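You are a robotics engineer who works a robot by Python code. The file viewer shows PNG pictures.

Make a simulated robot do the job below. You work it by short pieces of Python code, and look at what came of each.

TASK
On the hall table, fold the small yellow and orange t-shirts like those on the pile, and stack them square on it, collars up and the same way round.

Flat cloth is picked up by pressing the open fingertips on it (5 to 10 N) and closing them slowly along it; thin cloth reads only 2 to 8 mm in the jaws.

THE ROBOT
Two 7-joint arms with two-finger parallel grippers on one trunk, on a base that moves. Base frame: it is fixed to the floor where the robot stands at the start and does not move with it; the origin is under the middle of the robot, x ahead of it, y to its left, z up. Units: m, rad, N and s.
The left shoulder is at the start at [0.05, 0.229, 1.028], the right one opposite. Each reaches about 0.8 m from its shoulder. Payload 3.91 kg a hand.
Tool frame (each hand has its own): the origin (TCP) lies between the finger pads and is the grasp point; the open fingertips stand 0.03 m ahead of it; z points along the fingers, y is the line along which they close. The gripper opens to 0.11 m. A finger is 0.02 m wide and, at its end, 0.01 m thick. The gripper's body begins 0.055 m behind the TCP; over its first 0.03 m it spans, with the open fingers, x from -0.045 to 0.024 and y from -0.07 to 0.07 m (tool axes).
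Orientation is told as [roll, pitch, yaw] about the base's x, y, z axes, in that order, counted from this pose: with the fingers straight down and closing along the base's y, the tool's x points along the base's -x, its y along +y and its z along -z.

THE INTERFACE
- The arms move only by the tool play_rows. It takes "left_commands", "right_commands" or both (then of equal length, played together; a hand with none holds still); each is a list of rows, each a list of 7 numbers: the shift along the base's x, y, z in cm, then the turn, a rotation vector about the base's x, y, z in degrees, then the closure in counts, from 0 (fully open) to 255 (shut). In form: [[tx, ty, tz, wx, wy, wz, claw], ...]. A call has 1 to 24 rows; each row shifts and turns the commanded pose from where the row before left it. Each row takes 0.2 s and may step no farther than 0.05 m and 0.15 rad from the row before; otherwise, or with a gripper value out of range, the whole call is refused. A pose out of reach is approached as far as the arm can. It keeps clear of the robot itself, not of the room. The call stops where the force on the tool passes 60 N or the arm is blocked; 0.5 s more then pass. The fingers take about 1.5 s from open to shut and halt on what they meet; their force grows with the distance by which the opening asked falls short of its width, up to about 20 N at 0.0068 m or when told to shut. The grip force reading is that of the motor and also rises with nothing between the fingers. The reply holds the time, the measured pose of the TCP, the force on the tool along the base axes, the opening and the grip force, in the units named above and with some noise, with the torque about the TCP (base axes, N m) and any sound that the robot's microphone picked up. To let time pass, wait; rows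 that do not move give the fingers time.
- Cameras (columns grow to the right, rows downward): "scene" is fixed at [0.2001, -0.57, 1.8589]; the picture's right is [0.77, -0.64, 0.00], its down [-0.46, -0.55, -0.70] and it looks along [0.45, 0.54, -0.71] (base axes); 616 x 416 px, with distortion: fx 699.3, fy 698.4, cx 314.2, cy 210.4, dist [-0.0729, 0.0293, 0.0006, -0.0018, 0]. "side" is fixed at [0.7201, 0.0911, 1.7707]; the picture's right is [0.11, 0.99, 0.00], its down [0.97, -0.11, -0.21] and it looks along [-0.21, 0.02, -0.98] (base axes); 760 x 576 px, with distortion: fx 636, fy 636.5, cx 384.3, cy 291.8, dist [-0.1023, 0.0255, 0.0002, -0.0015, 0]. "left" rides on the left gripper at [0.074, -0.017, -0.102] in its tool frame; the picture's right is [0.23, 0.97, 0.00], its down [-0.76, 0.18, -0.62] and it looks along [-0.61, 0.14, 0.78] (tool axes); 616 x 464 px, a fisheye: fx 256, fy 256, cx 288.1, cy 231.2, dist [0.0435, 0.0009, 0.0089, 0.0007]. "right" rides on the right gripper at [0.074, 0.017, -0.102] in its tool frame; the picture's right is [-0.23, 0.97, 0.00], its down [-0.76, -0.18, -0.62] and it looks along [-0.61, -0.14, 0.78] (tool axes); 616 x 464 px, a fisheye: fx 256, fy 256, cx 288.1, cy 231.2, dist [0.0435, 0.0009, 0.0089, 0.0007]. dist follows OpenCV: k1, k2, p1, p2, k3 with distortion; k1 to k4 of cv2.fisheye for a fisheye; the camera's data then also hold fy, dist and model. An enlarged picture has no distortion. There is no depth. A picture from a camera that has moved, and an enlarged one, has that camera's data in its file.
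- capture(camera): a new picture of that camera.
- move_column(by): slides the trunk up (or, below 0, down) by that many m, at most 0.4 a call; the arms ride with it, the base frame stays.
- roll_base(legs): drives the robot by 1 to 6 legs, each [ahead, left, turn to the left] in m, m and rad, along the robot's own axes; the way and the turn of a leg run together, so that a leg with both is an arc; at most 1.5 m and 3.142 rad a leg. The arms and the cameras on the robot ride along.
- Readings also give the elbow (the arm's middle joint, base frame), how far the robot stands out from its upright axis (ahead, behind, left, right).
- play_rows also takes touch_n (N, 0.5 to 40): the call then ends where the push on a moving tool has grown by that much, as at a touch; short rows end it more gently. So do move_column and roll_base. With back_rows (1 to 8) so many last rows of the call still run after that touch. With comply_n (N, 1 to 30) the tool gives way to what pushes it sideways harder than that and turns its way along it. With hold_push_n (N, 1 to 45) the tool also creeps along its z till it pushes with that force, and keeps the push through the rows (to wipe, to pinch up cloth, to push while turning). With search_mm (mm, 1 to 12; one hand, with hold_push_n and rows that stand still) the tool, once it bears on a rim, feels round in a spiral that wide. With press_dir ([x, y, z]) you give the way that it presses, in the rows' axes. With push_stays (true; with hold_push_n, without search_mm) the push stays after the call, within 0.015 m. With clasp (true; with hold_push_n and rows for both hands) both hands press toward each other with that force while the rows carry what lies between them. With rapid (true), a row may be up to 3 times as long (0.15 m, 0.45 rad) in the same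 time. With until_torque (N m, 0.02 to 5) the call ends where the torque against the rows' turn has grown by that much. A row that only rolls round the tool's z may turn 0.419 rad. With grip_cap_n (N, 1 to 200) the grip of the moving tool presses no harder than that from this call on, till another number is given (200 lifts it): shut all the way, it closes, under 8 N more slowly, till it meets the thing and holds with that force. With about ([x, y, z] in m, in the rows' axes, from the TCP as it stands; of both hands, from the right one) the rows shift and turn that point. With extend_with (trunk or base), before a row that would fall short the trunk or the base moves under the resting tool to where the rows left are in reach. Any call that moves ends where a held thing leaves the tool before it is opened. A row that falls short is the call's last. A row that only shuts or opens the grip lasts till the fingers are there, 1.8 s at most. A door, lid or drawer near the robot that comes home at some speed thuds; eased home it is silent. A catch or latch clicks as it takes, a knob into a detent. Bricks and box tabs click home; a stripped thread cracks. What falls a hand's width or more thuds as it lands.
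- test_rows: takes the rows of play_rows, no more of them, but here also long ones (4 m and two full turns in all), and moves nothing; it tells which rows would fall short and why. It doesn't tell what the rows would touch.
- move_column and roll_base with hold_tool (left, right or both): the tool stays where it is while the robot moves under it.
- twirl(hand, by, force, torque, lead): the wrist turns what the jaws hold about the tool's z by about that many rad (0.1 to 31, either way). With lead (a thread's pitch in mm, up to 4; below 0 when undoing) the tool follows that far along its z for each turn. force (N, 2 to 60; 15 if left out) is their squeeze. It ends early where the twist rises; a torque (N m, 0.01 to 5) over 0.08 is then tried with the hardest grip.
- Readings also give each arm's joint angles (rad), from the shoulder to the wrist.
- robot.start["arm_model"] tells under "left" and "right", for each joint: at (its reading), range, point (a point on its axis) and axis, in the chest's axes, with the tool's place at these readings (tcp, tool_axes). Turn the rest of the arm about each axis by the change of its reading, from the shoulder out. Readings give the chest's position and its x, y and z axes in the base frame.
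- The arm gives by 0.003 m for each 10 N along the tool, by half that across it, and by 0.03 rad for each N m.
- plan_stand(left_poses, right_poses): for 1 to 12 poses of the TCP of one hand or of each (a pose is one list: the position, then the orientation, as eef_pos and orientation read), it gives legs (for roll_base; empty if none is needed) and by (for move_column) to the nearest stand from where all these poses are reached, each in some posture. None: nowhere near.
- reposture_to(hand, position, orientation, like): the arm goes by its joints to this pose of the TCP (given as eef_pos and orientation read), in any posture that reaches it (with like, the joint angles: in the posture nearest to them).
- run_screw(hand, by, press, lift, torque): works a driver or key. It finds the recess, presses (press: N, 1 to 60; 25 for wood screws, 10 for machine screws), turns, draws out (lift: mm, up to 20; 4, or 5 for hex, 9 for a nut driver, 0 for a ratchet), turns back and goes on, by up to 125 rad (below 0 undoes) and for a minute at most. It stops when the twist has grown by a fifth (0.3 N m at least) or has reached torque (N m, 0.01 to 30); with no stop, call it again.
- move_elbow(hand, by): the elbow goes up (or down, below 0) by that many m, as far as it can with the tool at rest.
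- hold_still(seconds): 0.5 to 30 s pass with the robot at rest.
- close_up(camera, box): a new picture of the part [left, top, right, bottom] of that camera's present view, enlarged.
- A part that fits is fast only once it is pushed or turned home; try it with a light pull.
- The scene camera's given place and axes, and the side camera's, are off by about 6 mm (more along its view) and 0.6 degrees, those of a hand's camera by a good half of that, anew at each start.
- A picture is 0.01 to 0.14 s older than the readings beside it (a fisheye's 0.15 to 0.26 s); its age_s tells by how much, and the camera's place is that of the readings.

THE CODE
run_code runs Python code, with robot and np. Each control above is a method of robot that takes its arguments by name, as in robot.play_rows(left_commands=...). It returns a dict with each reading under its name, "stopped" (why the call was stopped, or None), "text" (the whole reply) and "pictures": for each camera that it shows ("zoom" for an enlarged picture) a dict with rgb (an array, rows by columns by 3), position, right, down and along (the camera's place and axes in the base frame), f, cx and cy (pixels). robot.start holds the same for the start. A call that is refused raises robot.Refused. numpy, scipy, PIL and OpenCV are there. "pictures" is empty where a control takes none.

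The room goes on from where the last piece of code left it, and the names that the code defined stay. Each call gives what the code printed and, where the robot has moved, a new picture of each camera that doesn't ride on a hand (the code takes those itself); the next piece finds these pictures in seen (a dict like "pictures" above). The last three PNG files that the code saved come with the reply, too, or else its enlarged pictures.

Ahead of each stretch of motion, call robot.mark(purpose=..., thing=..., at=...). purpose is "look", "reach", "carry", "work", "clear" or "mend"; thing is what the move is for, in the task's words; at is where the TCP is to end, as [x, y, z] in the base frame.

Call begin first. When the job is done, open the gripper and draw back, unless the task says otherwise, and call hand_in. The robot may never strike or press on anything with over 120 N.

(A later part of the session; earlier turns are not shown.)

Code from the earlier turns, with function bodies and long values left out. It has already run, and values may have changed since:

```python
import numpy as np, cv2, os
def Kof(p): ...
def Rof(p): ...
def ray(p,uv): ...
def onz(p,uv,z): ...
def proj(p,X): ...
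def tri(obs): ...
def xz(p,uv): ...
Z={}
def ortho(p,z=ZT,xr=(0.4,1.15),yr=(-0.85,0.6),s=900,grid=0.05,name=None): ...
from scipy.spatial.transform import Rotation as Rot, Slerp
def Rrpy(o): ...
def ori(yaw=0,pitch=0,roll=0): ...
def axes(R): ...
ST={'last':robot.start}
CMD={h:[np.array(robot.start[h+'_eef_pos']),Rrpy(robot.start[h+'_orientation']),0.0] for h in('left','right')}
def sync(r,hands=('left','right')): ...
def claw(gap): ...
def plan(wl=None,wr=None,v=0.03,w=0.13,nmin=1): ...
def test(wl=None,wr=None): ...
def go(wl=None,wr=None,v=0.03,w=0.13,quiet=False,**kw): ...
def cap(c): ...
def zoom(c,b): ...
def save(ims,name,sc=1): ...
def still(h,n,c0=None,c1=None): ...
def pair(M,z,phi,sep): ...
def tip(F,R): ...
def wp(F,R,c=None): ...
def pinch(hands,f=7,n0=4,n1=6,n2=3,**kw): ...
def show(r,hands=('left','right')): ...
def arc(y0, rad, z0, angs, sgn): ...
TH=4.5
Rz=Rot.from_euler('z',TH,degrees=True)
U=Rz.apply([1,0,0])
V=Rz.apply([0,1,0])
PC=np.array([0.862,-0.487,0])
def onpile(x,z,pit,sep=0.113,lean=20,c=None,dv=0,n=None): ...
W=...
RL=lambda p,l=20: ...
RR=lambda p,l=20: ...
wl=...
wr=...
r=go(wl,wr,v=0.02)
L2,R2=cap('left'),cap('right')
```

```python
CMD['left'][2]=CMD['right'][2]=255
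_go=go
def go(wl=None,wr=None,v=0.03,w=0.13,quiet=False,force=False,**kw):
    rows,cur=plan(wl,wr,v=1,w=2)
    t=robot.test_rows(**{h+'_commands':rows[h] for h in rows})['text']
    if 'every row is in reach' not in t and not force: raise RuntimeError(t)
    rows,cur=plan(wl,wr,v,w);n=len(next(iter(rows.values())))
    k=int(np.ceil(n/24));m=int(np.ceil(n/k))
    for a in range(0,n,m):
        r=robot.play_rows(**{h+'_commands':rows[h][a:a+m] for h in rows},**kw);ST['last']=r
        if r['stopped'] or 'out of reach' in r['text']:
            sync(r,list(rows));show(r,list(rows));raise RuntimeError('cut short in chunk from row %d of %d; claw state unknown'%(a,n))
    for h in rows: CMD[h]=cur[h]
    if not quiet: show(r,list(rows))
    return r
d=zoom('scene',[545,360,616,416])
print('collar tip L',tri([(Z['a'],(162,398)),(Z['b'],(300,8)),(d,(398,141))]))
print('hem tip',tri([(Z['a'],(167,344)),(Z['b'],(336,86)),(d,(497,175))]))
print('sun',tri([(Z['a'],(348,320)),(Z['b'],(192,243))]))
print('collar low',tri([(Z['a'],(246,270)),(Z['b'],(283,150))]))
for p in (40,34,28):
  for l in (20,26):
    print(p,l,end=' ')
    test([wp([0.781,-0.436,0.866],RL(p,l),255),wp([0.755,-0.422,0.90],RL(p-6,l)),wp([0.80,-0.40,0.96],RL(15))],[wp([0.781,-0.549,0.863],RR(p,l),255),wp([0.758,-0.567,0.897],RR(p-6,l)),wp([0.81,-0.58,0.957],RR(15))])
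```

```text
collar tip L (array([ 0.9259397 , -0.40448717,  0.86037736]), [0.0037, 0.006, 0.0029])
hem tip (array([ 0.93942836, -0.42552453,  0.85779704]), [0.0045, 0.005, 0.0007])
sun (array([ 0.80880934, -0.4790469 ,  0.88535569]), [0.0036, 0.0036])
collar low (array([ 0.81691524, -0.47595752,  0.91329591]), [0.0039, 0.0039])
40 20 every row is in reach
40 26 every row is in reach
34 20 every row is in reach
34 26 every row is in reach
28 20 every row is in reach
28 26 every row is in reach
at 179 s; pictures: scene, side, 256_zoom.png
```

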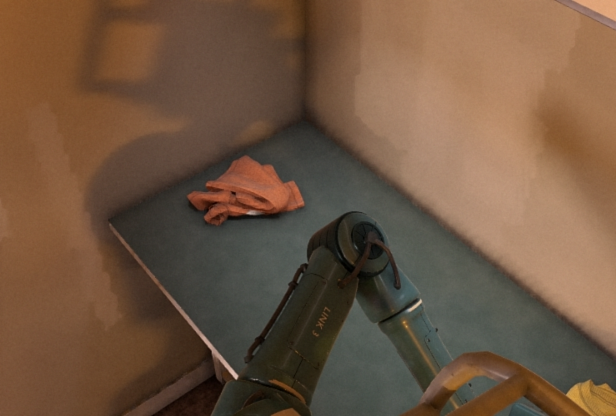

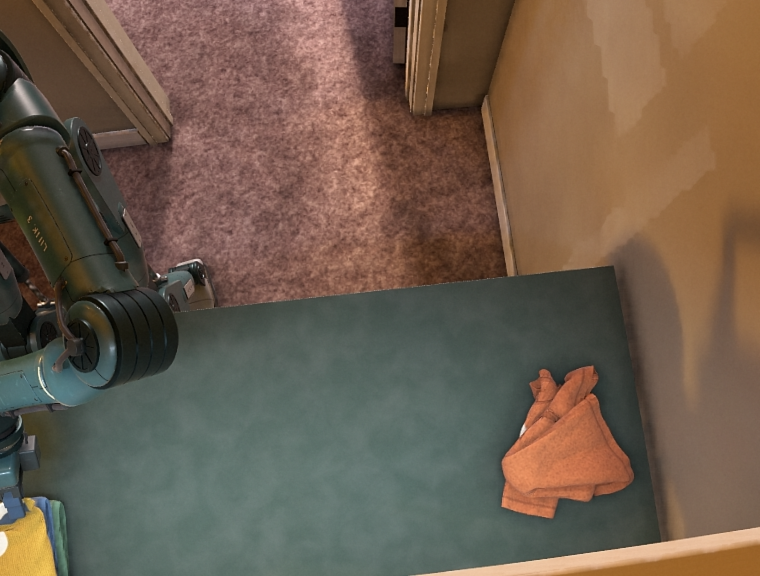

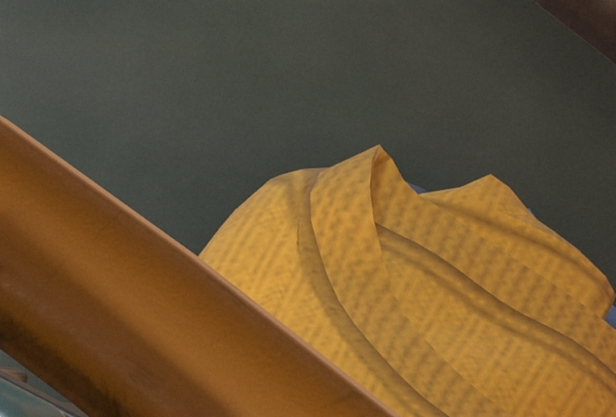

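```python
def onpile(x,z,pit,sep=0.112,lean=20,c=None,dv=0,n=None,tw=0):
    M=PC+U*(x-0.862)+V*dv+[0,0,z];Rt=Rot.from_euler('z',tw,degrees=True);V2=Rt.apply(V)
    l=wp(M+V2*sep/2+[0,0,0.001],Rt*Rz*ori(90,pit,-lean),c);r=wp(M-V2*sep/2-[0,0,0.001],Rt*Rz*ori(-90,pit,lean),c)
    return (l+(n,),r+(n,)) if n else (l,r)
robot.mark(purpose='mend',thing='yellow t-shirt',at=[0.77,-0.43,0.895])
W=[onpile(x,z,p,dv=dv,tw=tw,c=255) for x,z,p,dv,tw in [(0.80,0.91,40,0,0),(0.85,0.99,34,-0.003,-1),(0.92,1.05,30,-0.008,-3),(0.985,1.05,30,-0.012,-4),(0.985,1.03,30,-0.012,-4),
   (0.935,1.017,34,-0.010,-4),(0.888,1.003,36,-0.007,-4),(0.843,0.974,38,-0.004,-4),(0.808,0.93,40,-0.002,-4),(0.789,0.876,40,-0.001,-4)]]
r=go([w[0] for w in W],[w[1] for w in W],v=0.018);sync(r)
L2,R2=cap('left'),cap('right');
Z['a']=zoom('left',[165,0,430,240]);Z['b']=zoom('right',[130,0,400,240]);save([Z['a'],Z['b']],'a.png')
Z['c']=zoom('side',[0,480,90,576]);Z['d']=zoom('scene',[545,360,616,416]);save([Z['c'],Z['d']],'c.png',0.6)
save([ortho(L2,z=0.862,xr=(0.72,1.0),yr=(-0.62,-0.35),s=2000),ortho(R2,z=0.859,xr=(0.72,1.0),yr=(-0.62,-0.35),s=2000)],'b.png')
```

```text
t 187.2 stopped None base [0.3017, -0.5214, 0.085] chest z 1.1706
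  left tips [0.7884, -0.4369, 0.8762] [-40.0, 20.0, 90.0] F [0.2, -1.8, -0.2] gap 0.0077 g 12.8 elb [0.59, -0.12, 1.18] q [1.6, 0.5, -2.1, 2.0, -2.7, 0.9, 0.6]
  right tips [0.7885, -0.5504, 0.8738] [40.0, 20.0, -89.0] F [-0.1, 1.1, 0.6] gap 0.0066 g 15.6 elb [0.66, -0.86, 1.19] q [1.7, 0.5, -2.2, 2.1, -2.7, 1.0, 0.8]
at 188 s; pictures: scene, side, a.png, c.png, b.png
```

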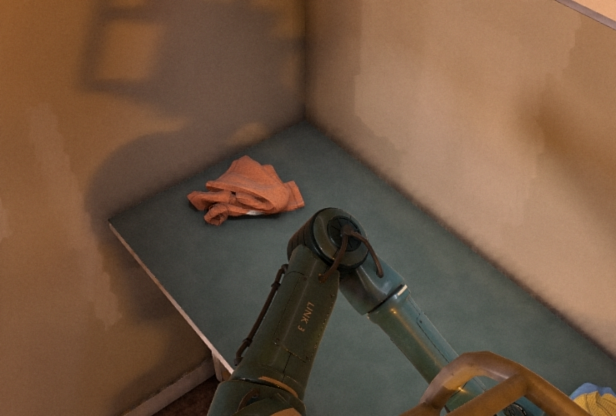

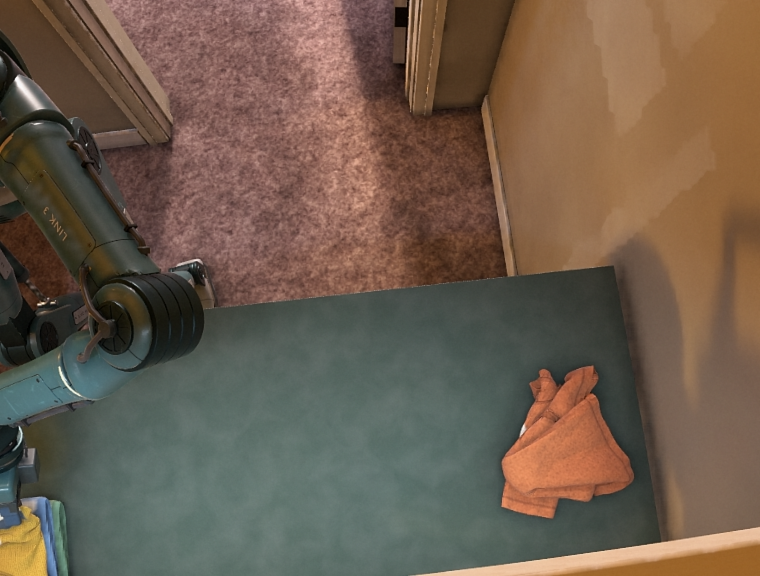

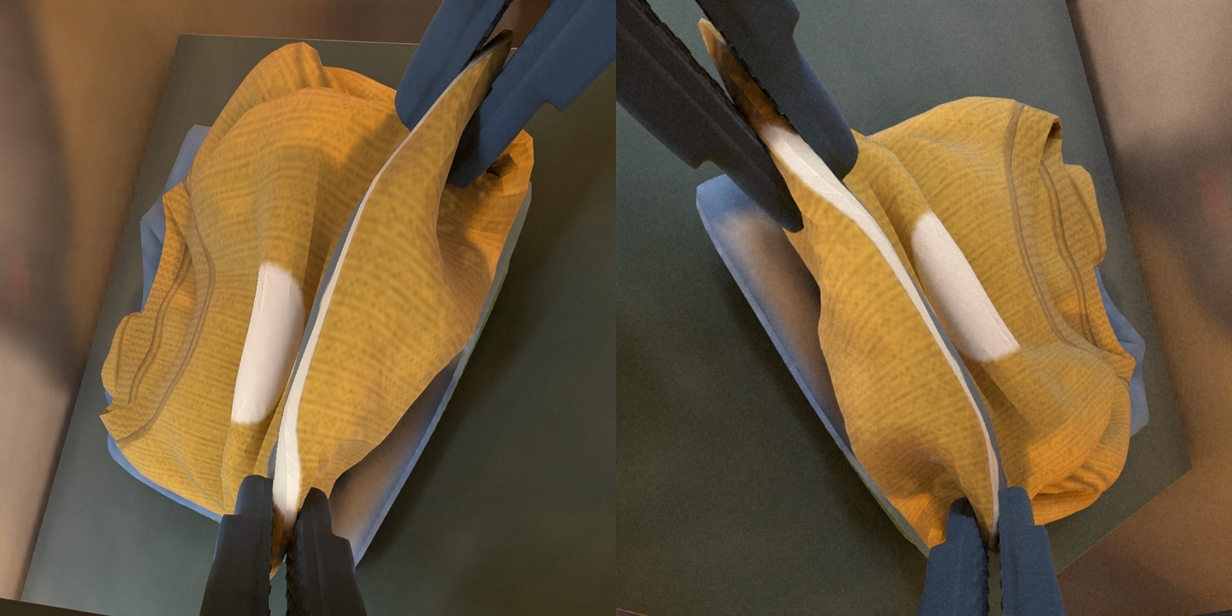

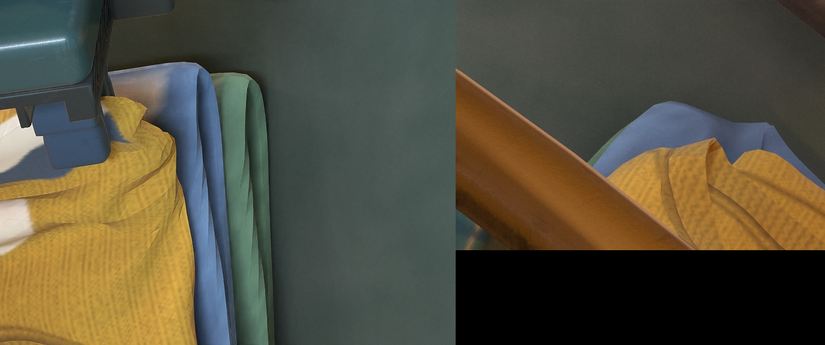

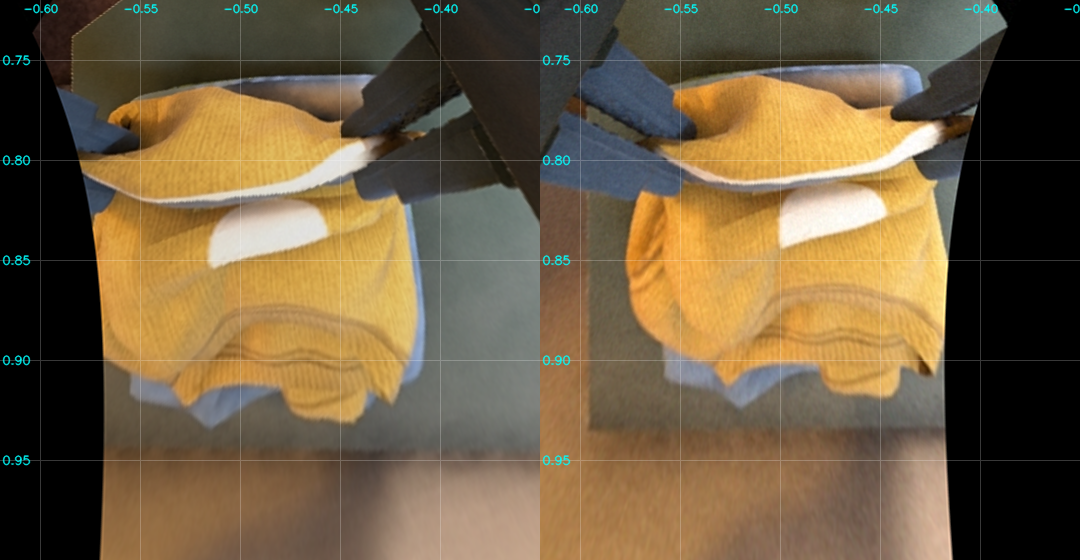

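```python
robot.mark(purpose='mend',thing='yellow t-shirt',at=[0.77,-0.43,0.895])
W=[onpile(x,z,p,dv=dv,tw=tw,c=255) for x,z,p,dv,tw in [(0.815,0.94,38,0,-4),(0.86,1.01,34,-0.002,-4),(0.92,1.06,32,-0.004,-4),(0.98,1.055,32,-0.005,-4),(0.99,1.03,32,-0.005,-4),(0.988,1.003,32,-0.005,-4),
   (0.92,0.955,36,-0.002,-4),(0.85,0.908,39,0.001,-4),(0.792,0.874,40,0.003,-4)]]
r=go([w[0] for w in W],[w[1] for w in W],v=0.018);sync(r)
L2,R2=cap('left'),cap('right');
Z['a']=zoom('left',[165,0,430,240]);Z['b']=zoom('right',[130,0,400,240]);save([Z['a'],Z['b']],'a.png')
Z['c']=zoom('side',[0,480,90,576]);Z['d']=zoom('scene',[545,360,616,416]);save([Z['c'],Z['d']],'c.png',0.6)
save([ortho(L2,z=0.862,xr=(0.72,1.0),yr=(-0.62,-0.35),s=2000),ortho(R2,z=0.859,xr=(0.72,1.0),yr=(-0.62,-0.35),s=2000)],'b.png')
```

```text
t 196.9 stopped None base [0.3017, -0.5214, 0.085] chest z 1.1693
  left tips [0.7914, -0.4343, 0.8752] [-40.0, 20.0, 91.0] F [0.4, -0.9, -0.1] gap 0.0077 g 11.9 elb [0.59, -0.12, 1.18] q [1.7, 0.5, -2.1, 2.0, -2.7, 0.9, 0.5]
  right tips [0.7927, -0.5456, 0.8728] [40.0, 20.0, -90.0] F [0.1, 0.4, 0.0] gap 0.0066 g 15.8 elb [0.66, -0.86, 1.19] q [1.7, 0.5, -2.2, 2.1, -2.7, 1.0, 0.7]
at 197 s; pictures: scene, side, a.png, c.png, b.png
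```

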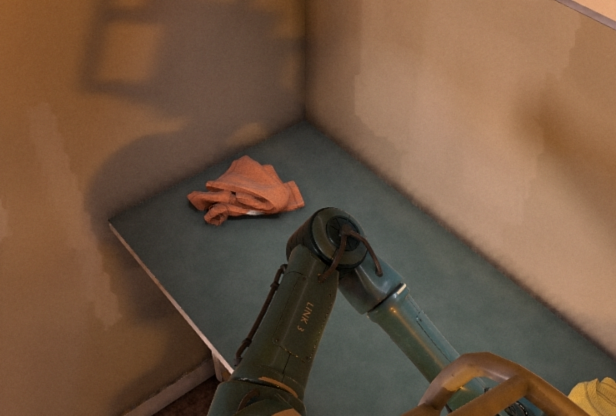

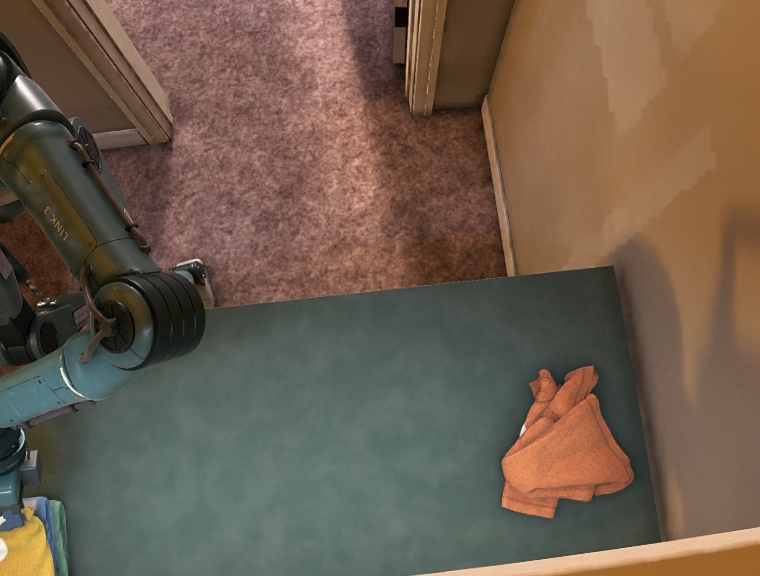

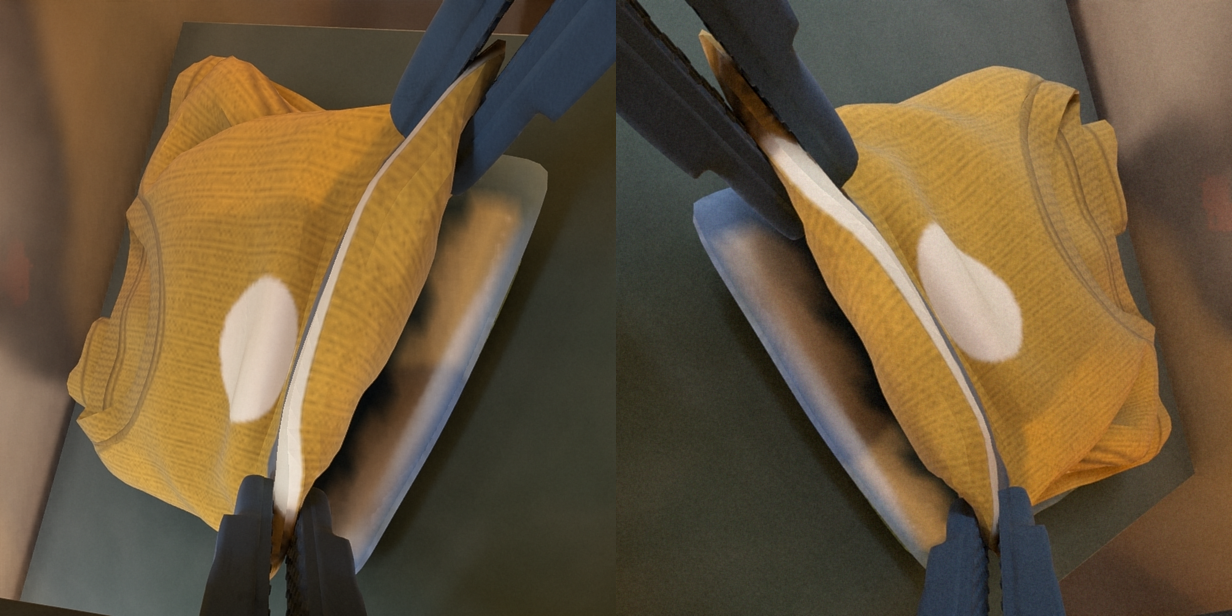

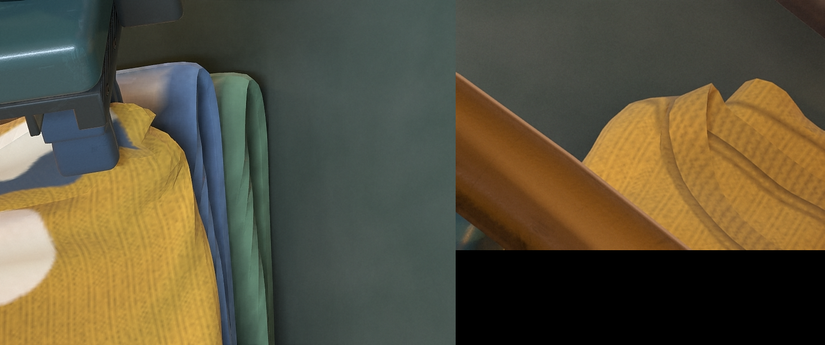

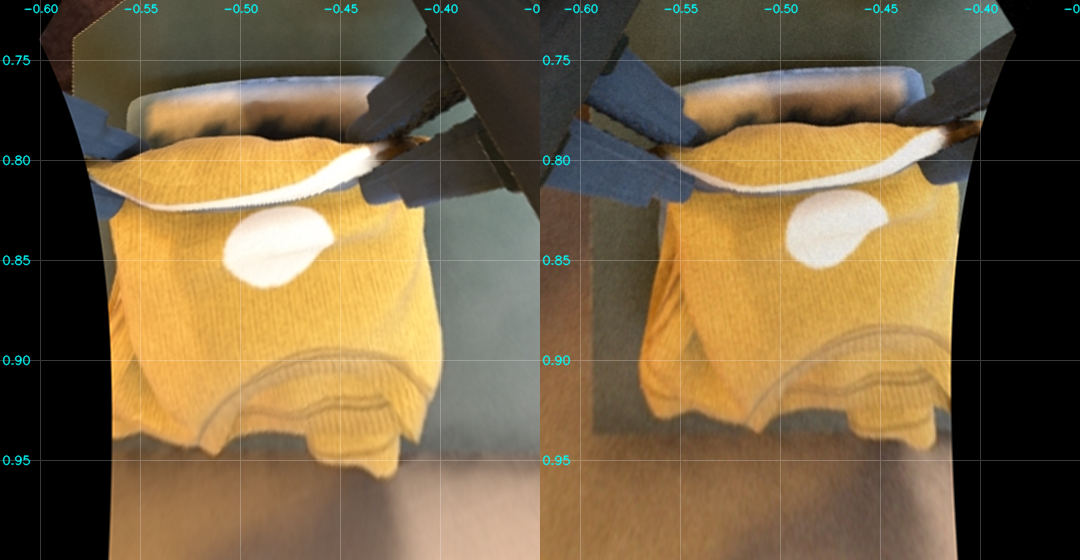

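```python
RL=lambda p,l=20:ori(90,p,-l);RR=lambda p,l=20:ori(-90,p,l)
wl=[wp([0.783,-0.436,0.866],RL(39),255),(*wp([0.781,-0.436,0.868],RL(39),claw(.028)),4),wp([0.755,-0.422,0.90],RL(33),claw(.032)),wp([0.80,-0.40,0.98],RL(12),claw(.036))]
wr=[wp([0.785,-0.547,0.863],RR(39),255),(*wp([0.783,-0.547,0.865],RR(39),claw(.028)),4),wp([0.758,-0.563,0.897],RR(33),claw(.032)),wp([0.80,-0.58,0.977],RR(12),claw(.036))]
robot.mark(purpose='clear',thing='yellow t-shirt',at=[0.79,-0.39,1.005])
r=go(wl,wr,v=0.022);sync(r)
L2,R2=cap('left'),cap('right');
Z['a']=zoom('left',[170,10,390,230]);Z['b']=zoom('right',[190,10,410,230]);save([Z['a'],Z['b']],'a.png')
save([ortho(L2,z=0.866,xr=(0.72,1.0),yr=(-0.62,-0.35),s=2000),ortho(R2,z=0.863,xr=(0.72,1.0),yr=(-0.62,-0.35),s=2000)],'b.png')
Z['c']=zoom('side',[0,480,90,576]);Z['d']=zoom('scene',[545,360,616,416]);save([Z['c'],Z['d']],'c.png',0.6)
```

```text
t 214.4 stopped None base [0.3016, -0.5214, 0.085] chest z 1.1704
  left tips [0.7998, -0.3991, 0.9801] [-12.0, 20.0, 90.0] F [-0.2, 0.6, 0.0] gap 0.0352 g 0.0 elb [0.56, -0.11, 1.26] q [2.0, 0.6, -2.0, 1.7, -1.3, 0.9, -0.6]
  right tips [0.8009, -0.5799, 0.9774] [12.0, 20.0, -90.0] F [-0.1, -0.4, 0.2] gap 0.0355 g 0.1 elb [0.62, -0.91, 1.27] q [2.0, 0.7, -2.1, 1.9, -1.4, 0.9, -0.3]
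at 214 s; pictures: scene, side, a.png, b.png, c.png
```

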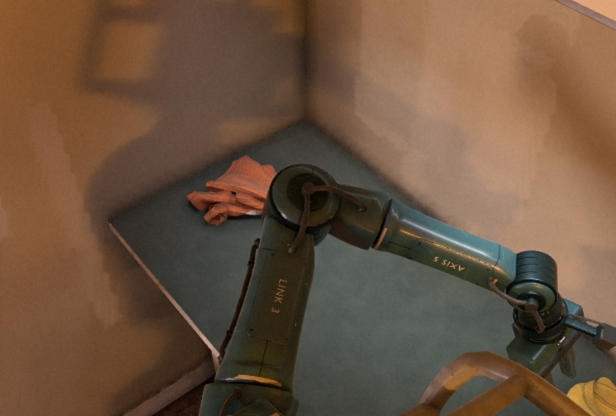

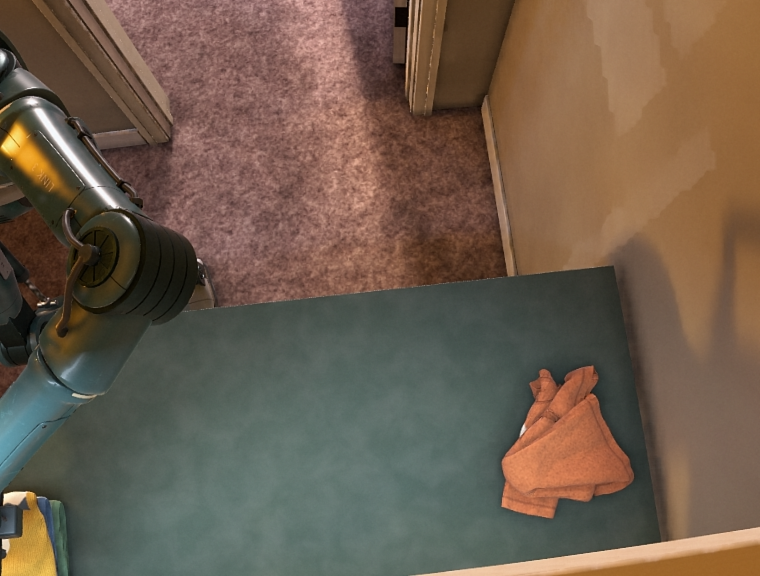

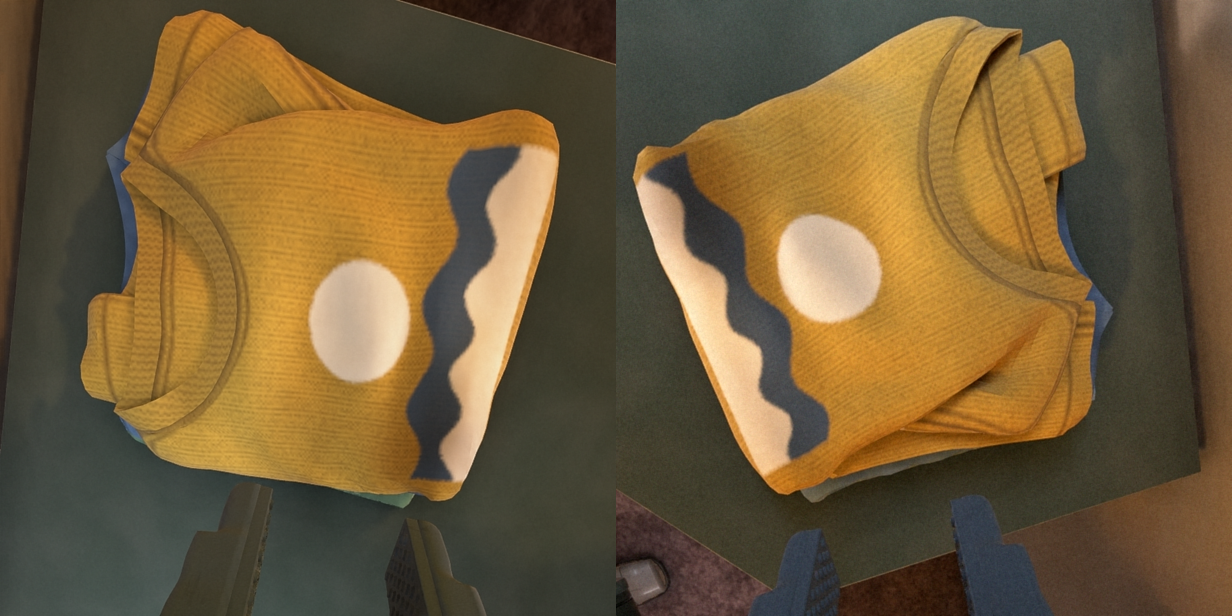

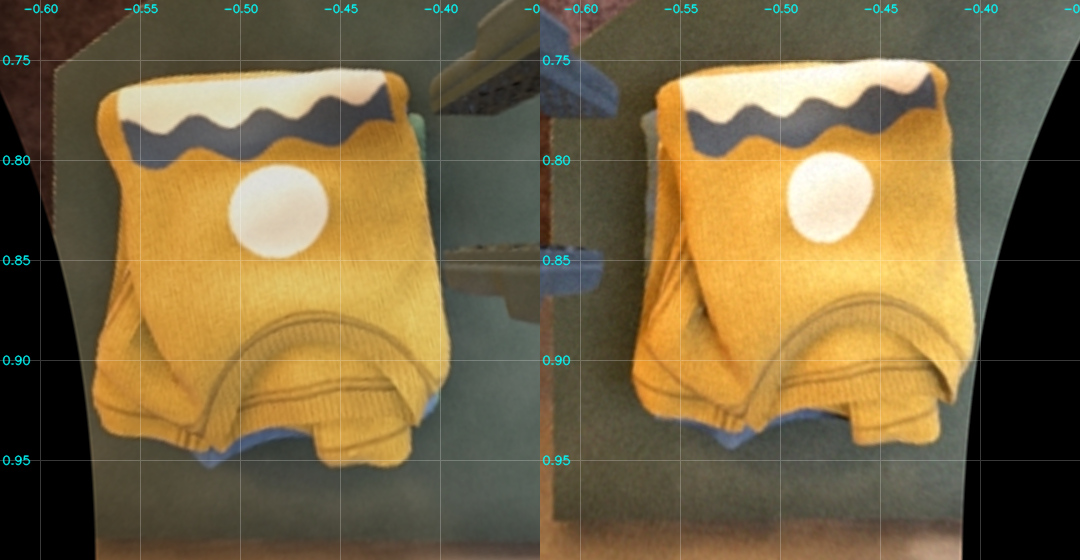

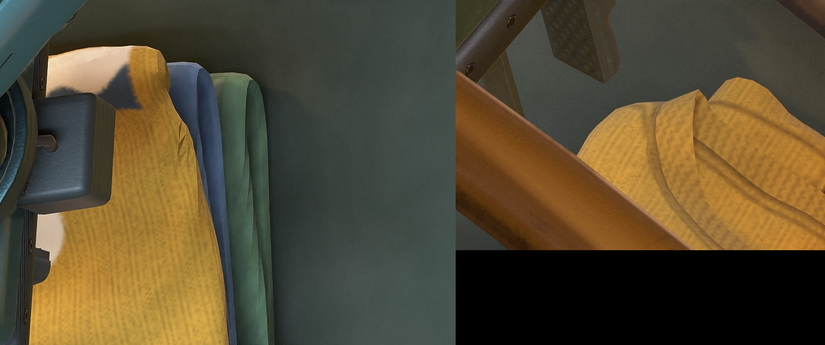

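```python
print('sun',tri([(Z['a'],(360,320)),(Z['b'],(213,268))]))
print('collar R',tri([(Z['a'],(121,172)),(Z['b'],(476,284))]))
print('collar L',tri([(Z['a'],(115,409)),(Z['b'],(405,31))]))
print('collar low',tri([(Z['a'],(237,310)),(Z['b'],(320,190))]))
print('print corner',tri([(Z['a'],(455,152)),(Z['b'],(212,440))]))
O={'side':zoom('side',[490,358,645,525]),'scene':Z['sceneo'],'l0':Z['lefto'],'l1':Z['orL']}
save([O['side']],'a.png',1.7);save([O['l1']],'b.png',1.6)
save([zoom('side',[545,440,645,520]),zoom('side',[495,420,585,525])],'c.png',0.9)
```

```text
sun (array([ 0.82015608, -0.47959423,  0.87667553]), [0.0029, 0.0029])
collar R (array([ 0.94296619, -0.51164657,  0.86093939]), [0.0047, 0.0047])
collar L (array([ 0.92852923, -0.41212853,  0.86131973]), [0.0051, 0.0051])
collar low (array([ 0.86967458, -0.46725091,  0.88708749]), [0.004, 0.004])
print corner (array([ 0.79957117, -0.54453668,  0.88118254]), [0.0045, 0.0045])
at 214 s; pictures: a.png, b.png, c.png
```

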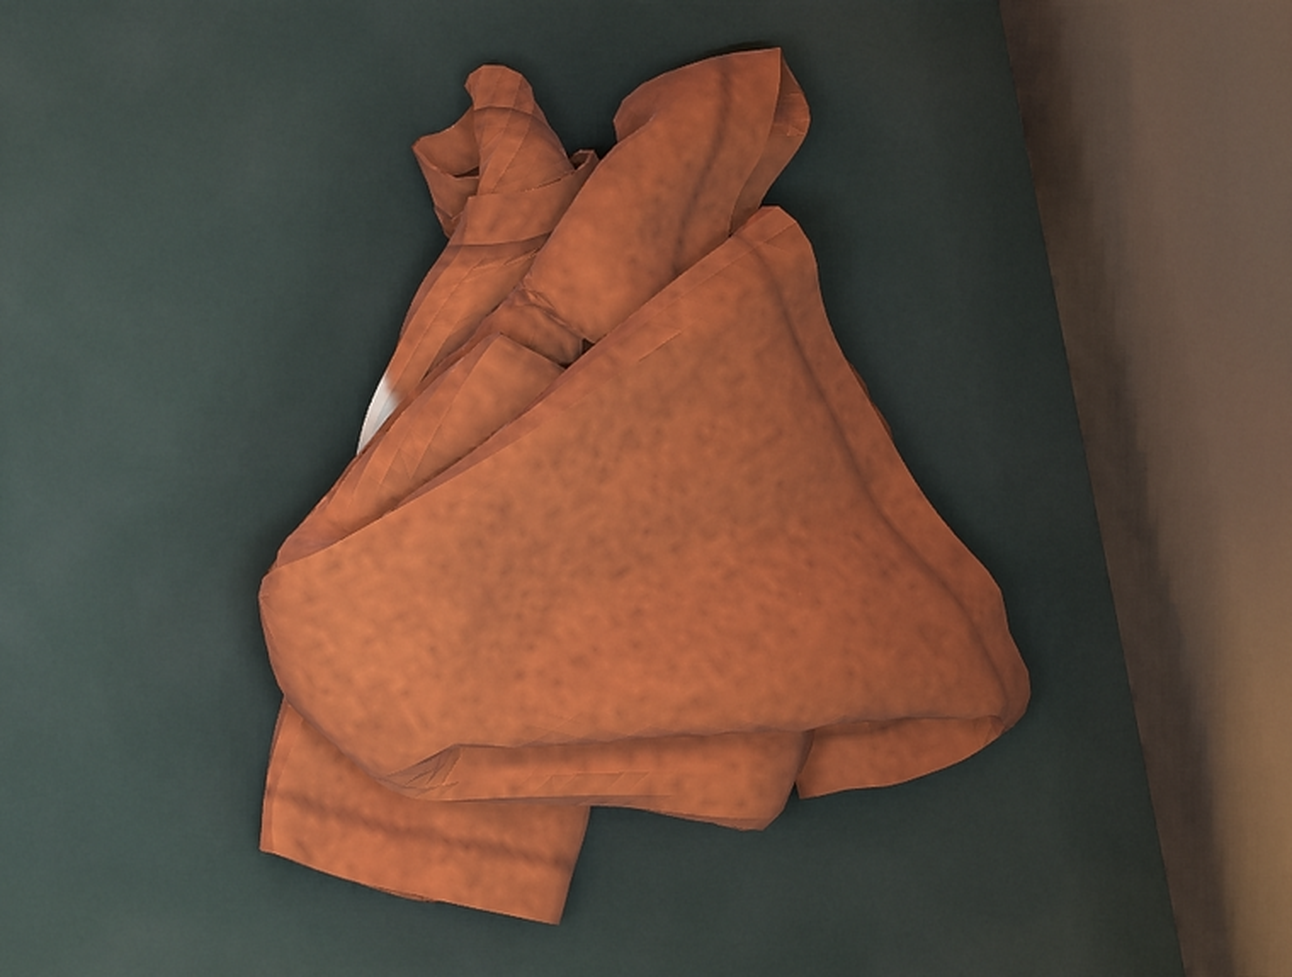

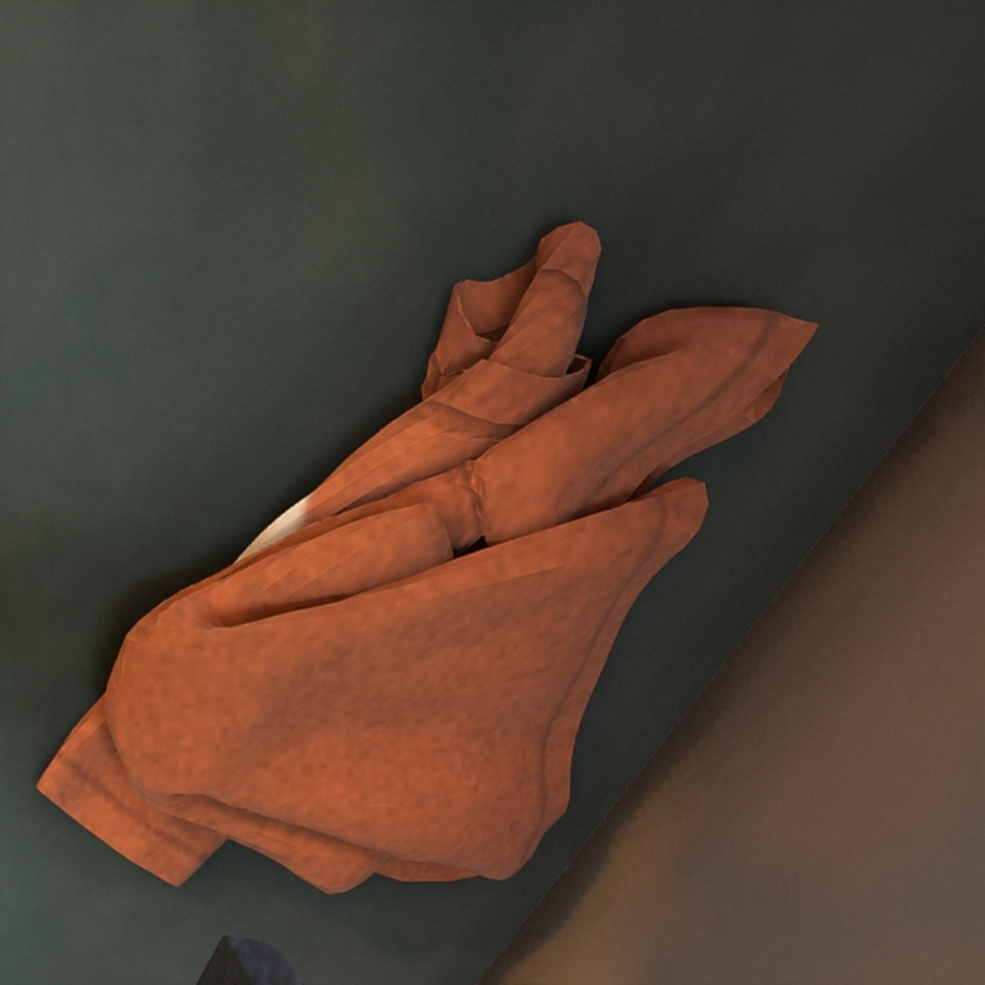

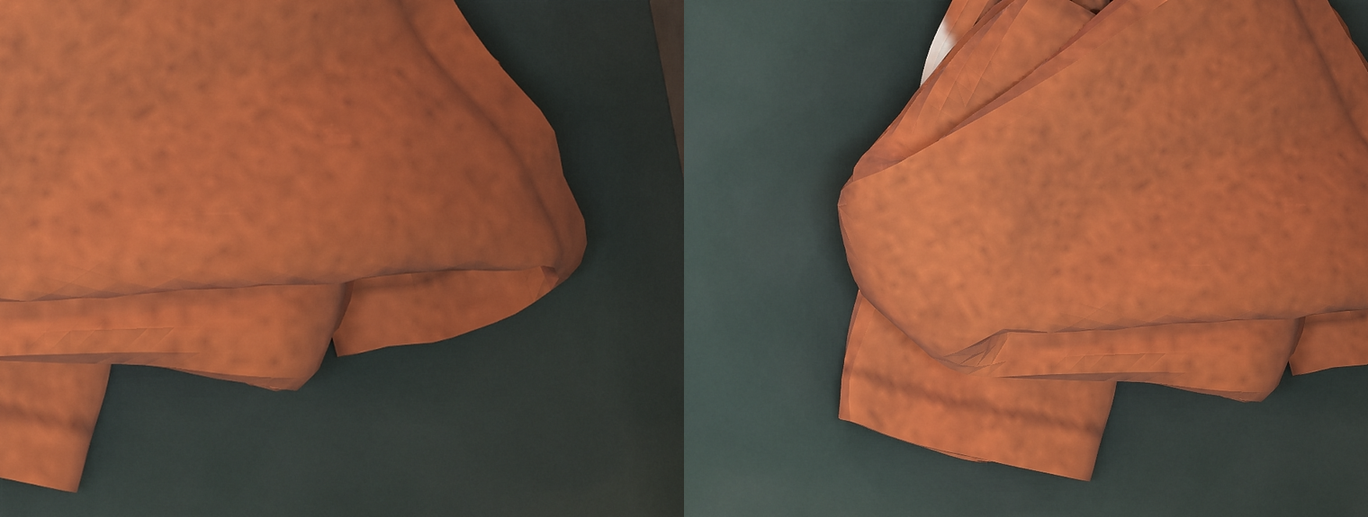

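```python
s=O['side'];l=O['l1'];sc=O['scene'];l0=O['l0']
S=lambda u,v:(s,(u/1.7,v/1.7));Lq=lambda u,v:(l,(u/1.6,v/1.6));C=lambda u,v:(sc,(u/1.5,v/1.5));L0=lambda u,v:(l0,(u/1.5,v/1.5))
for n,o in {'hem near fold':[S(780,208),Lq(700,482),C(197,258),L0(740,462)],'hem far top':[S(1025,690),Lq(505,876),C(468,75)],'bulge':[S(765,828),Lq(335,892),C(638,138)],
 'cuffB1':[S(558,922),Lq(178,885),C(798,250)],'cuffB2':[S(262,849),Lq(38,788),C(873,423)],'cuffA':[S(779,48),Lq(817,324),C(60,354),L0(868,322)],'hem mid':[S(1000,590),Lq(568,805),C(385,110)]}.items():
    X,e=tri(o);print(n,X.round(3),e)
print('C1',onz(s,[(800/1.7,797/1.7),(890/1.7,785/1.7),(1000/1.7,735/1.7),(808/1.7,735/1.7)],0.804).round(3))
print('table edge / wall',onz(cap('side'),[(625,340),(650,480),(638,340),(664,480)],0.80).round(3))
```

```text
hem near fold [0.706 0.395 0.845] [0.005, 0.004, 0.0066, 0.0075]
hem far top [0.838 0.446 0.816] [0.0034, 0.0031, 0.0027]
bulge [0.858 0.373 0.828] [0.0022, 0.0028, 0.0028]
cuffB1 [0.88  0.322 0.804] [0.0014, 0.0029, 0.0016]
cuffB2 [0.853 0.249 0.8  ] [0.0021, 0.0031, 0.0022]
cuffA [0.664 0.409 0.828] [0.0039, 0.0035, 0.0015, 0.0018]
hem mid [0.808 0.447 0.819] [0.0026, 0.0036, 0.0016]
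C1 [[0.857 0.391 0.804]
 [0.857 0.414 0.804]
 [0.848 0.445 0.804]
 [0.842 0.395 0.804]]
table edge / wall [[0.632 0.479 0.8  ]
 [0.846 0.48  0.8  ]
 [0.634 0.5   0.8  ]
 [0.849 0.502 0.8  ]]
at 214 s; pictures: none, as the robot has not moved
```

```python
def worst(w,h='left'):
    r=ST['last'];ch=np.array(r['chest position']);A=np.array(r['chest axes'])
    sh=ch+A[0]*0.05+A[1]*(0.229 if h=='left' else -0.229)
    W=np.array(w[0])-0.19*axes(w[1])[:,2];d=np.linalg.norm(W-sh);n=(W-sh)/d
    rad=np.sqrt(max(0.3056**2-d*d/4,0));return round(d,3),round((sh[1]+W[1])/2+rad*np.sqrt(1-n[1]**2),3)
robot.mark(purpose='reach',thing='orange t-shirt',at=[0.85,0.41,0.835])
r=robot.roll_base(legs=[[0.008,0.45,-0.085]]);sync(r);show(r)
wl=[wp([0.86,0.25,0.93],ori(130,8,0)),wp([0.862,0.405,0.885],ori(180,5,12),claw(.03))]
print([worst(w) for w in wl])
r=go(wl,None,v=0.035,w=0.14);sync(r);print(r['stands out'])
L2=cap('left');Z['a']=zoom('left',[190,90,400,300]);save([L2,Z['a']],'a.png')
```

```text
t 218.9 stopped None base [0.289, -0.0762, 0.012] chest z 1.1704
  left tips [0.7948, 0.0096, 0.98] [-12.0, 20.0, 86.0] F [-0.3, 0.2, 0.1] gap 0.0352 g 0.1 elb [0.58, 0.32, 1.26] q [2.0, 0.6, -2.0, 1.7, -1.3, 0.9, -0.6]
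  right tips [0.7815, -0.1703, 0.9772] [12.0, 20.0, -94.0] F [0.0, -0.2, 0.0] gap 0.0355 g 0.1 elb [0.58, -0.48, 1.27] q [2.0, 0.7, -2.1, 1.9, -1.4, 0.9, -0.3]
[(np.float64(0.502), np.float64(0.372)), (np.float64(0.551), np.float64(0.379))]
t 222.2 stopped None base [0.2889, -0.076, 0.012] chest z 1.1702
  left tips [0.8613, 0.4053, 0.8856] [-12.0, 5.0, 179.0] F [0.2, -0.5, 0.0] gap 0.0292 g 0.1 elb [0.56, 0.37, 1.19] q [1.7, 0.8, -2.1, 1.0, -1.5, 1.2, 0.2]
[0.66, 0.3, 0.52, 0.48]
at 222 s; pictures: scene, side, a.png
```

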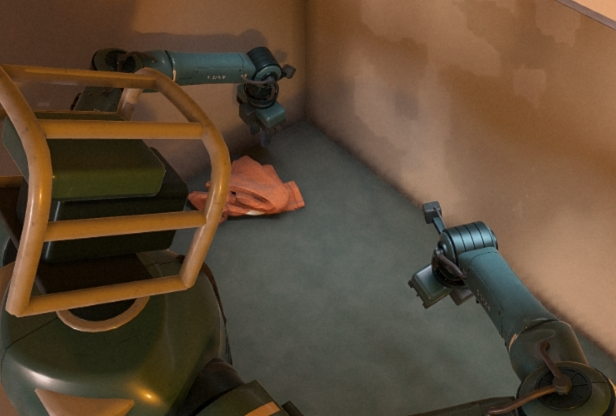

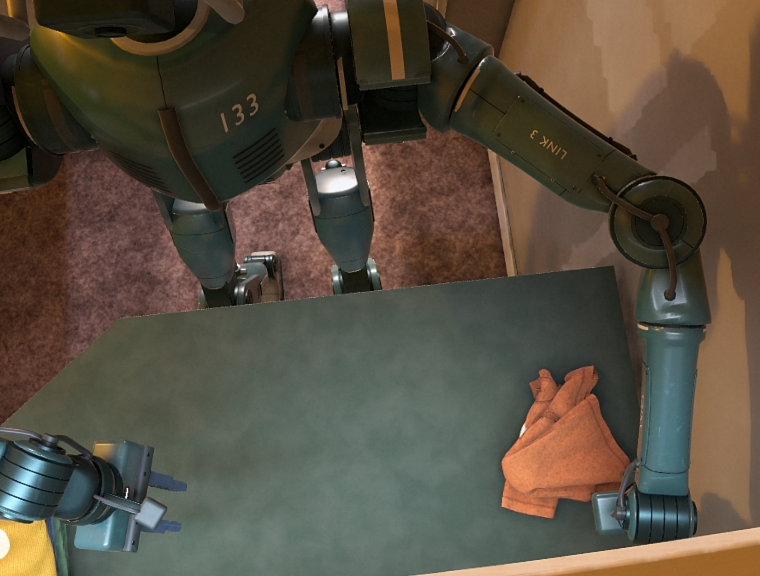

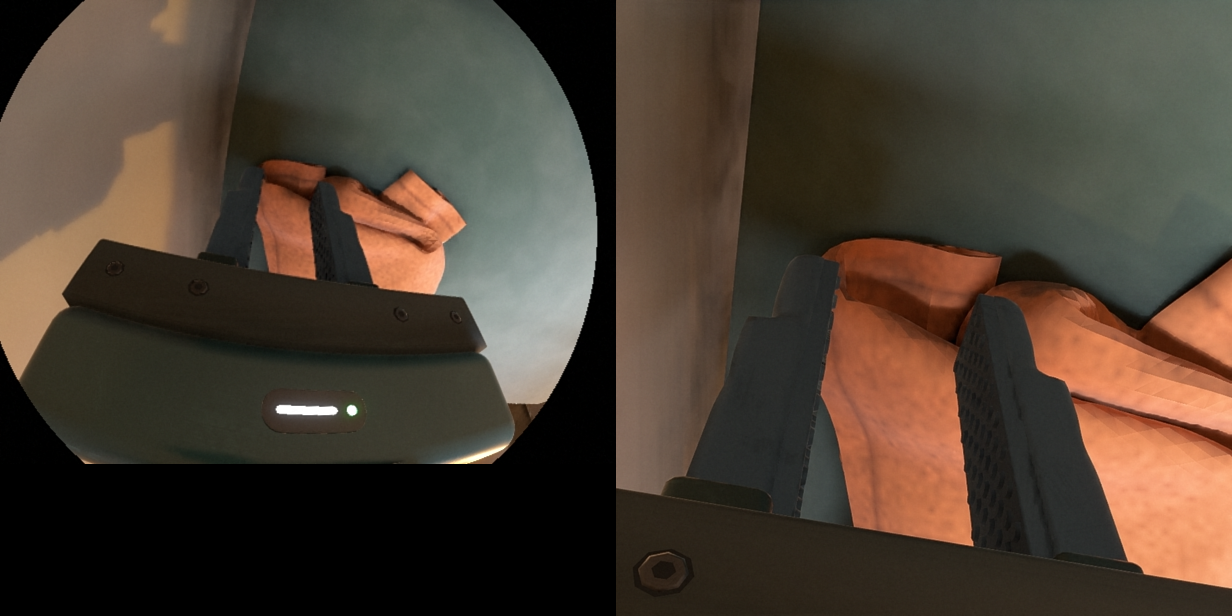

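```python
Z['b']=zoom('left',[255,145,345,215]);Z['c']=zoom('side',[570,470,640,515])
save([Z['b'],ortho(Z['a'],z=0.806,xr=(0.78,0.92),yr=(0.33,0.52),s=4000,grid=0.02)],'a.png')
```

```text
at 222 s; pictures: a.png
```

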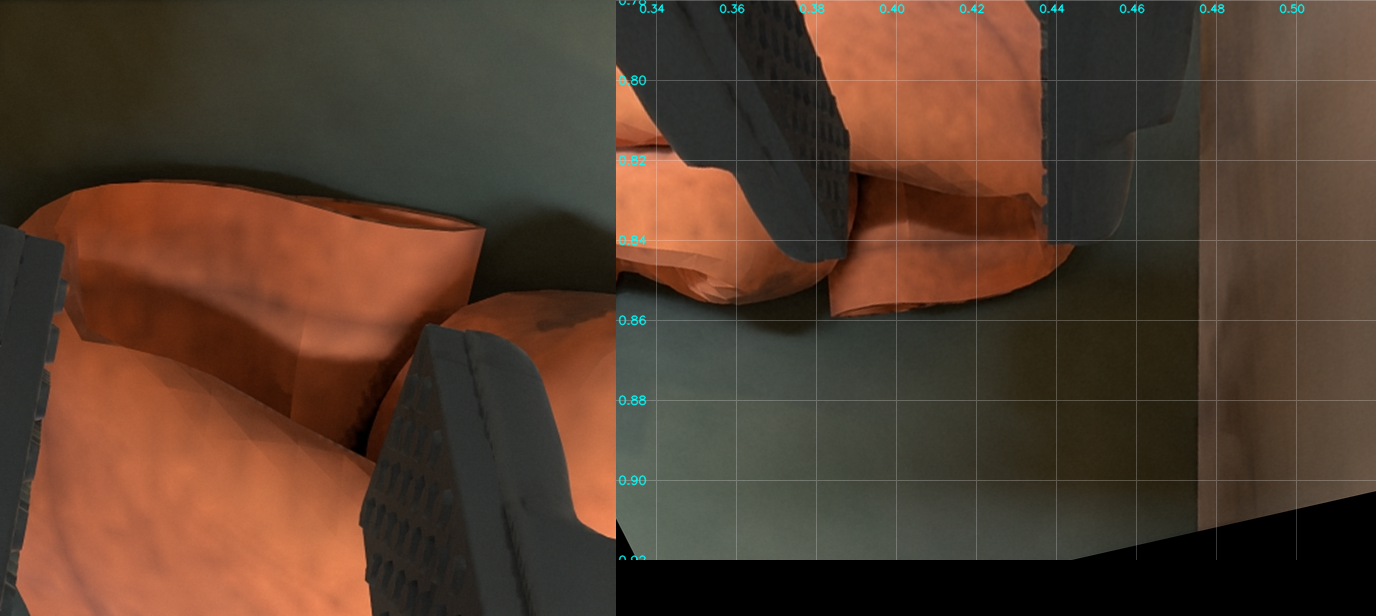

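```python
wl=[wp([0.856,0.406,0.835],ori(180,4,5),claw(.028)),wp([0.852,0.405,0.812],ori(180,4,3))]
print([worst(w) for w in wl])
r=go(wl,None,v=0.02,quiet=True)
r=pinch(['left'],f=6,n0=5,n1=6,n2=3)
r=go([(None,None,255,2),wp([0.868,0.408,0.825],ori(180,4,5),255),wp([0.88,0.40,0.87],ori(180,6,8),255)],None,v=0.015);sync(r);print(r['stands out'])
save([zoom('left',[190,110,440,330]),zoom('scene',[185,110,335,235])],'a.png')
```

```text
[(np.float64(0.567), np.float64(0.374)), (np.float64(0.571), np.float64(0.372))]
t 232.8 stopped None base [0.289, -0.076, 0.012] chest z 1.1702
  left tips [0.854, 0.4028, 0.8075] [-3.0, 4.0, 180.0] F [-0.7, -2.9, 5.7] gap 0.0034 g 3.4 elb [0.56, 0.36, 1.14] q [1.5, 0.8, -2.0, 0.8, -1.3, 1.1, -0.0]
t 234.8 stopped None base [0.2889, -0.076, 0.012] chest z 1.1702
  left tips [0.8784, 0.4027, 0.8691] [-9.0, 6.0, 179.0] F [-0.2, 0.1, 0.1] gap 0.0024 g 19.8 elb [0.57, 0.36, 1.17] q [1.6, 0.8, -2.0, 0.9, -1.4, 1.2, 0.1]
[0.68, 0.3, 0.52, 0.48]
at 235 s; pictures: scene, side, a.png
```

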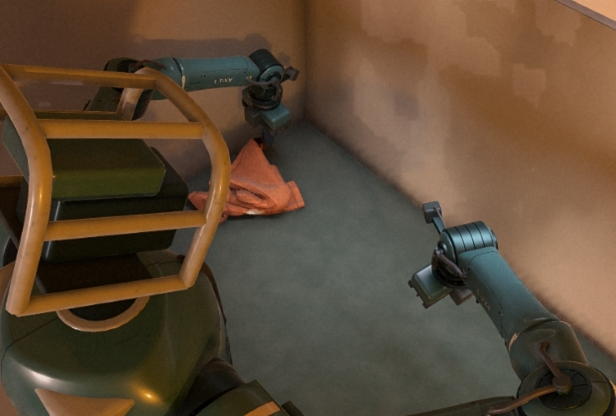

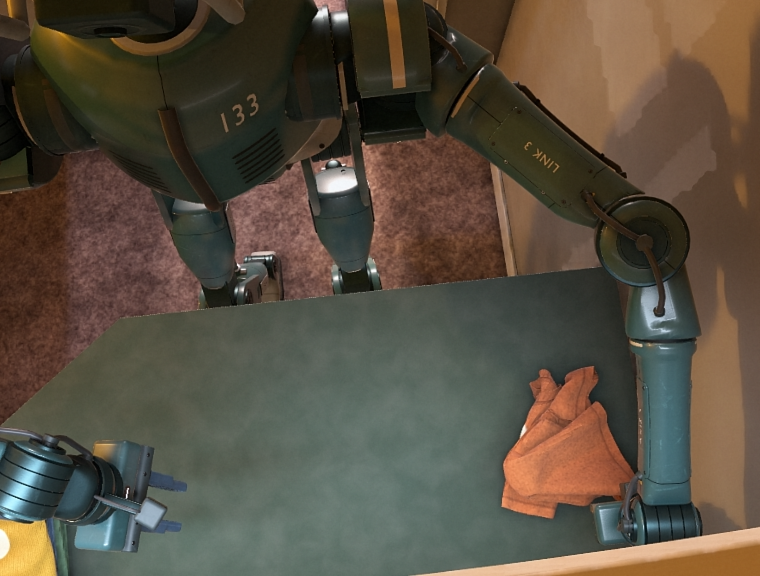

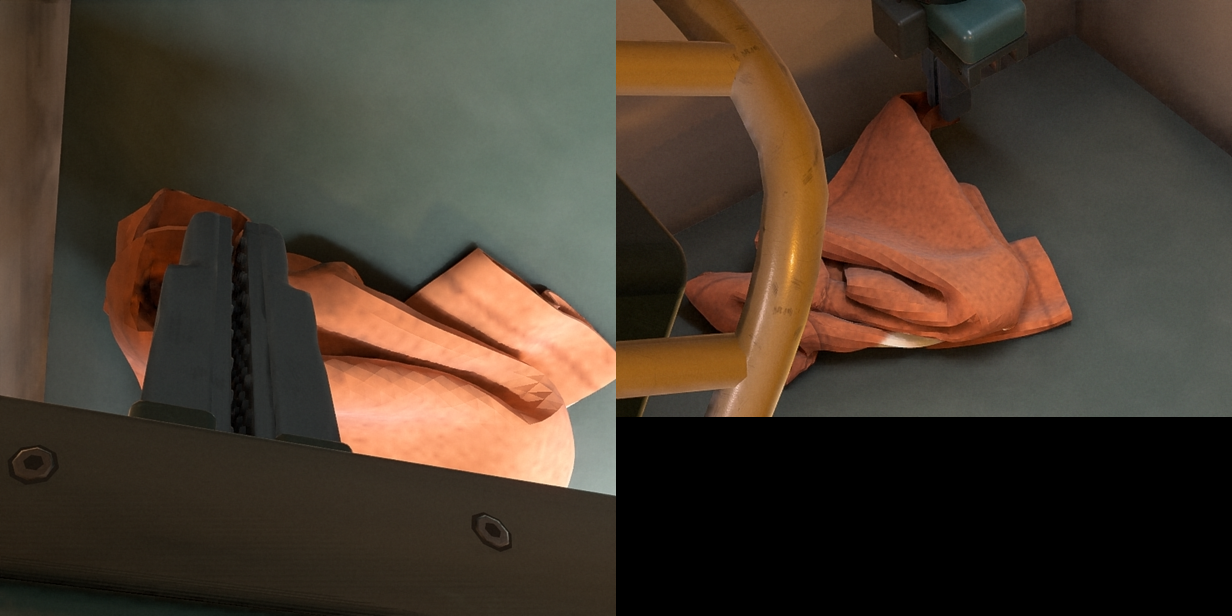

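```python
robot.mark(purpose='work',thing='orange t-shirt',at=[0.72,0.07,1.245])
wl=[wp([0.88,0.32,0.98],ori(180,10,8),255),wp([0.84,0.18,1.10],ori(180,20,4),255),wp([0.76,0.07,1.19],ori(180,28,0),255),wp([0.72,0.03,1.23],ori(180,30,0),255)]
print([worst(w) for w in wl])
r=go(wl,None,v=0.025);sync(r);print(r['stands out'])
L2,R2=cap('left'),cap('right');save([L2,R2],'a.png')
```

```text
[(np.float64(0.523), np.float64(0.374)), (np.float64(0.449), np.float64(0.367)), (np.float64(0.393), np.float64(0.34)), (np.float64(0.39), np.float64(0.315))]
t 240.2 stopped None base [0.2889, -0.076, 0.012] chest z 1.1703
  left tips [0.7195, 0.0304, 1.2294] [0.0, 30.0, -180.0] F [0.2, -0.7, -0.9] gap 0.0024 g 20.5 elb [0.51, 0.31, 1.37] q [2.4, 0.6, -1.7, 1.9, -1.3, 1.5, 1.3]
[0.53, 0.3, 0.45, 0.48]
at 240 s; pictures: scene, side, a.png
```

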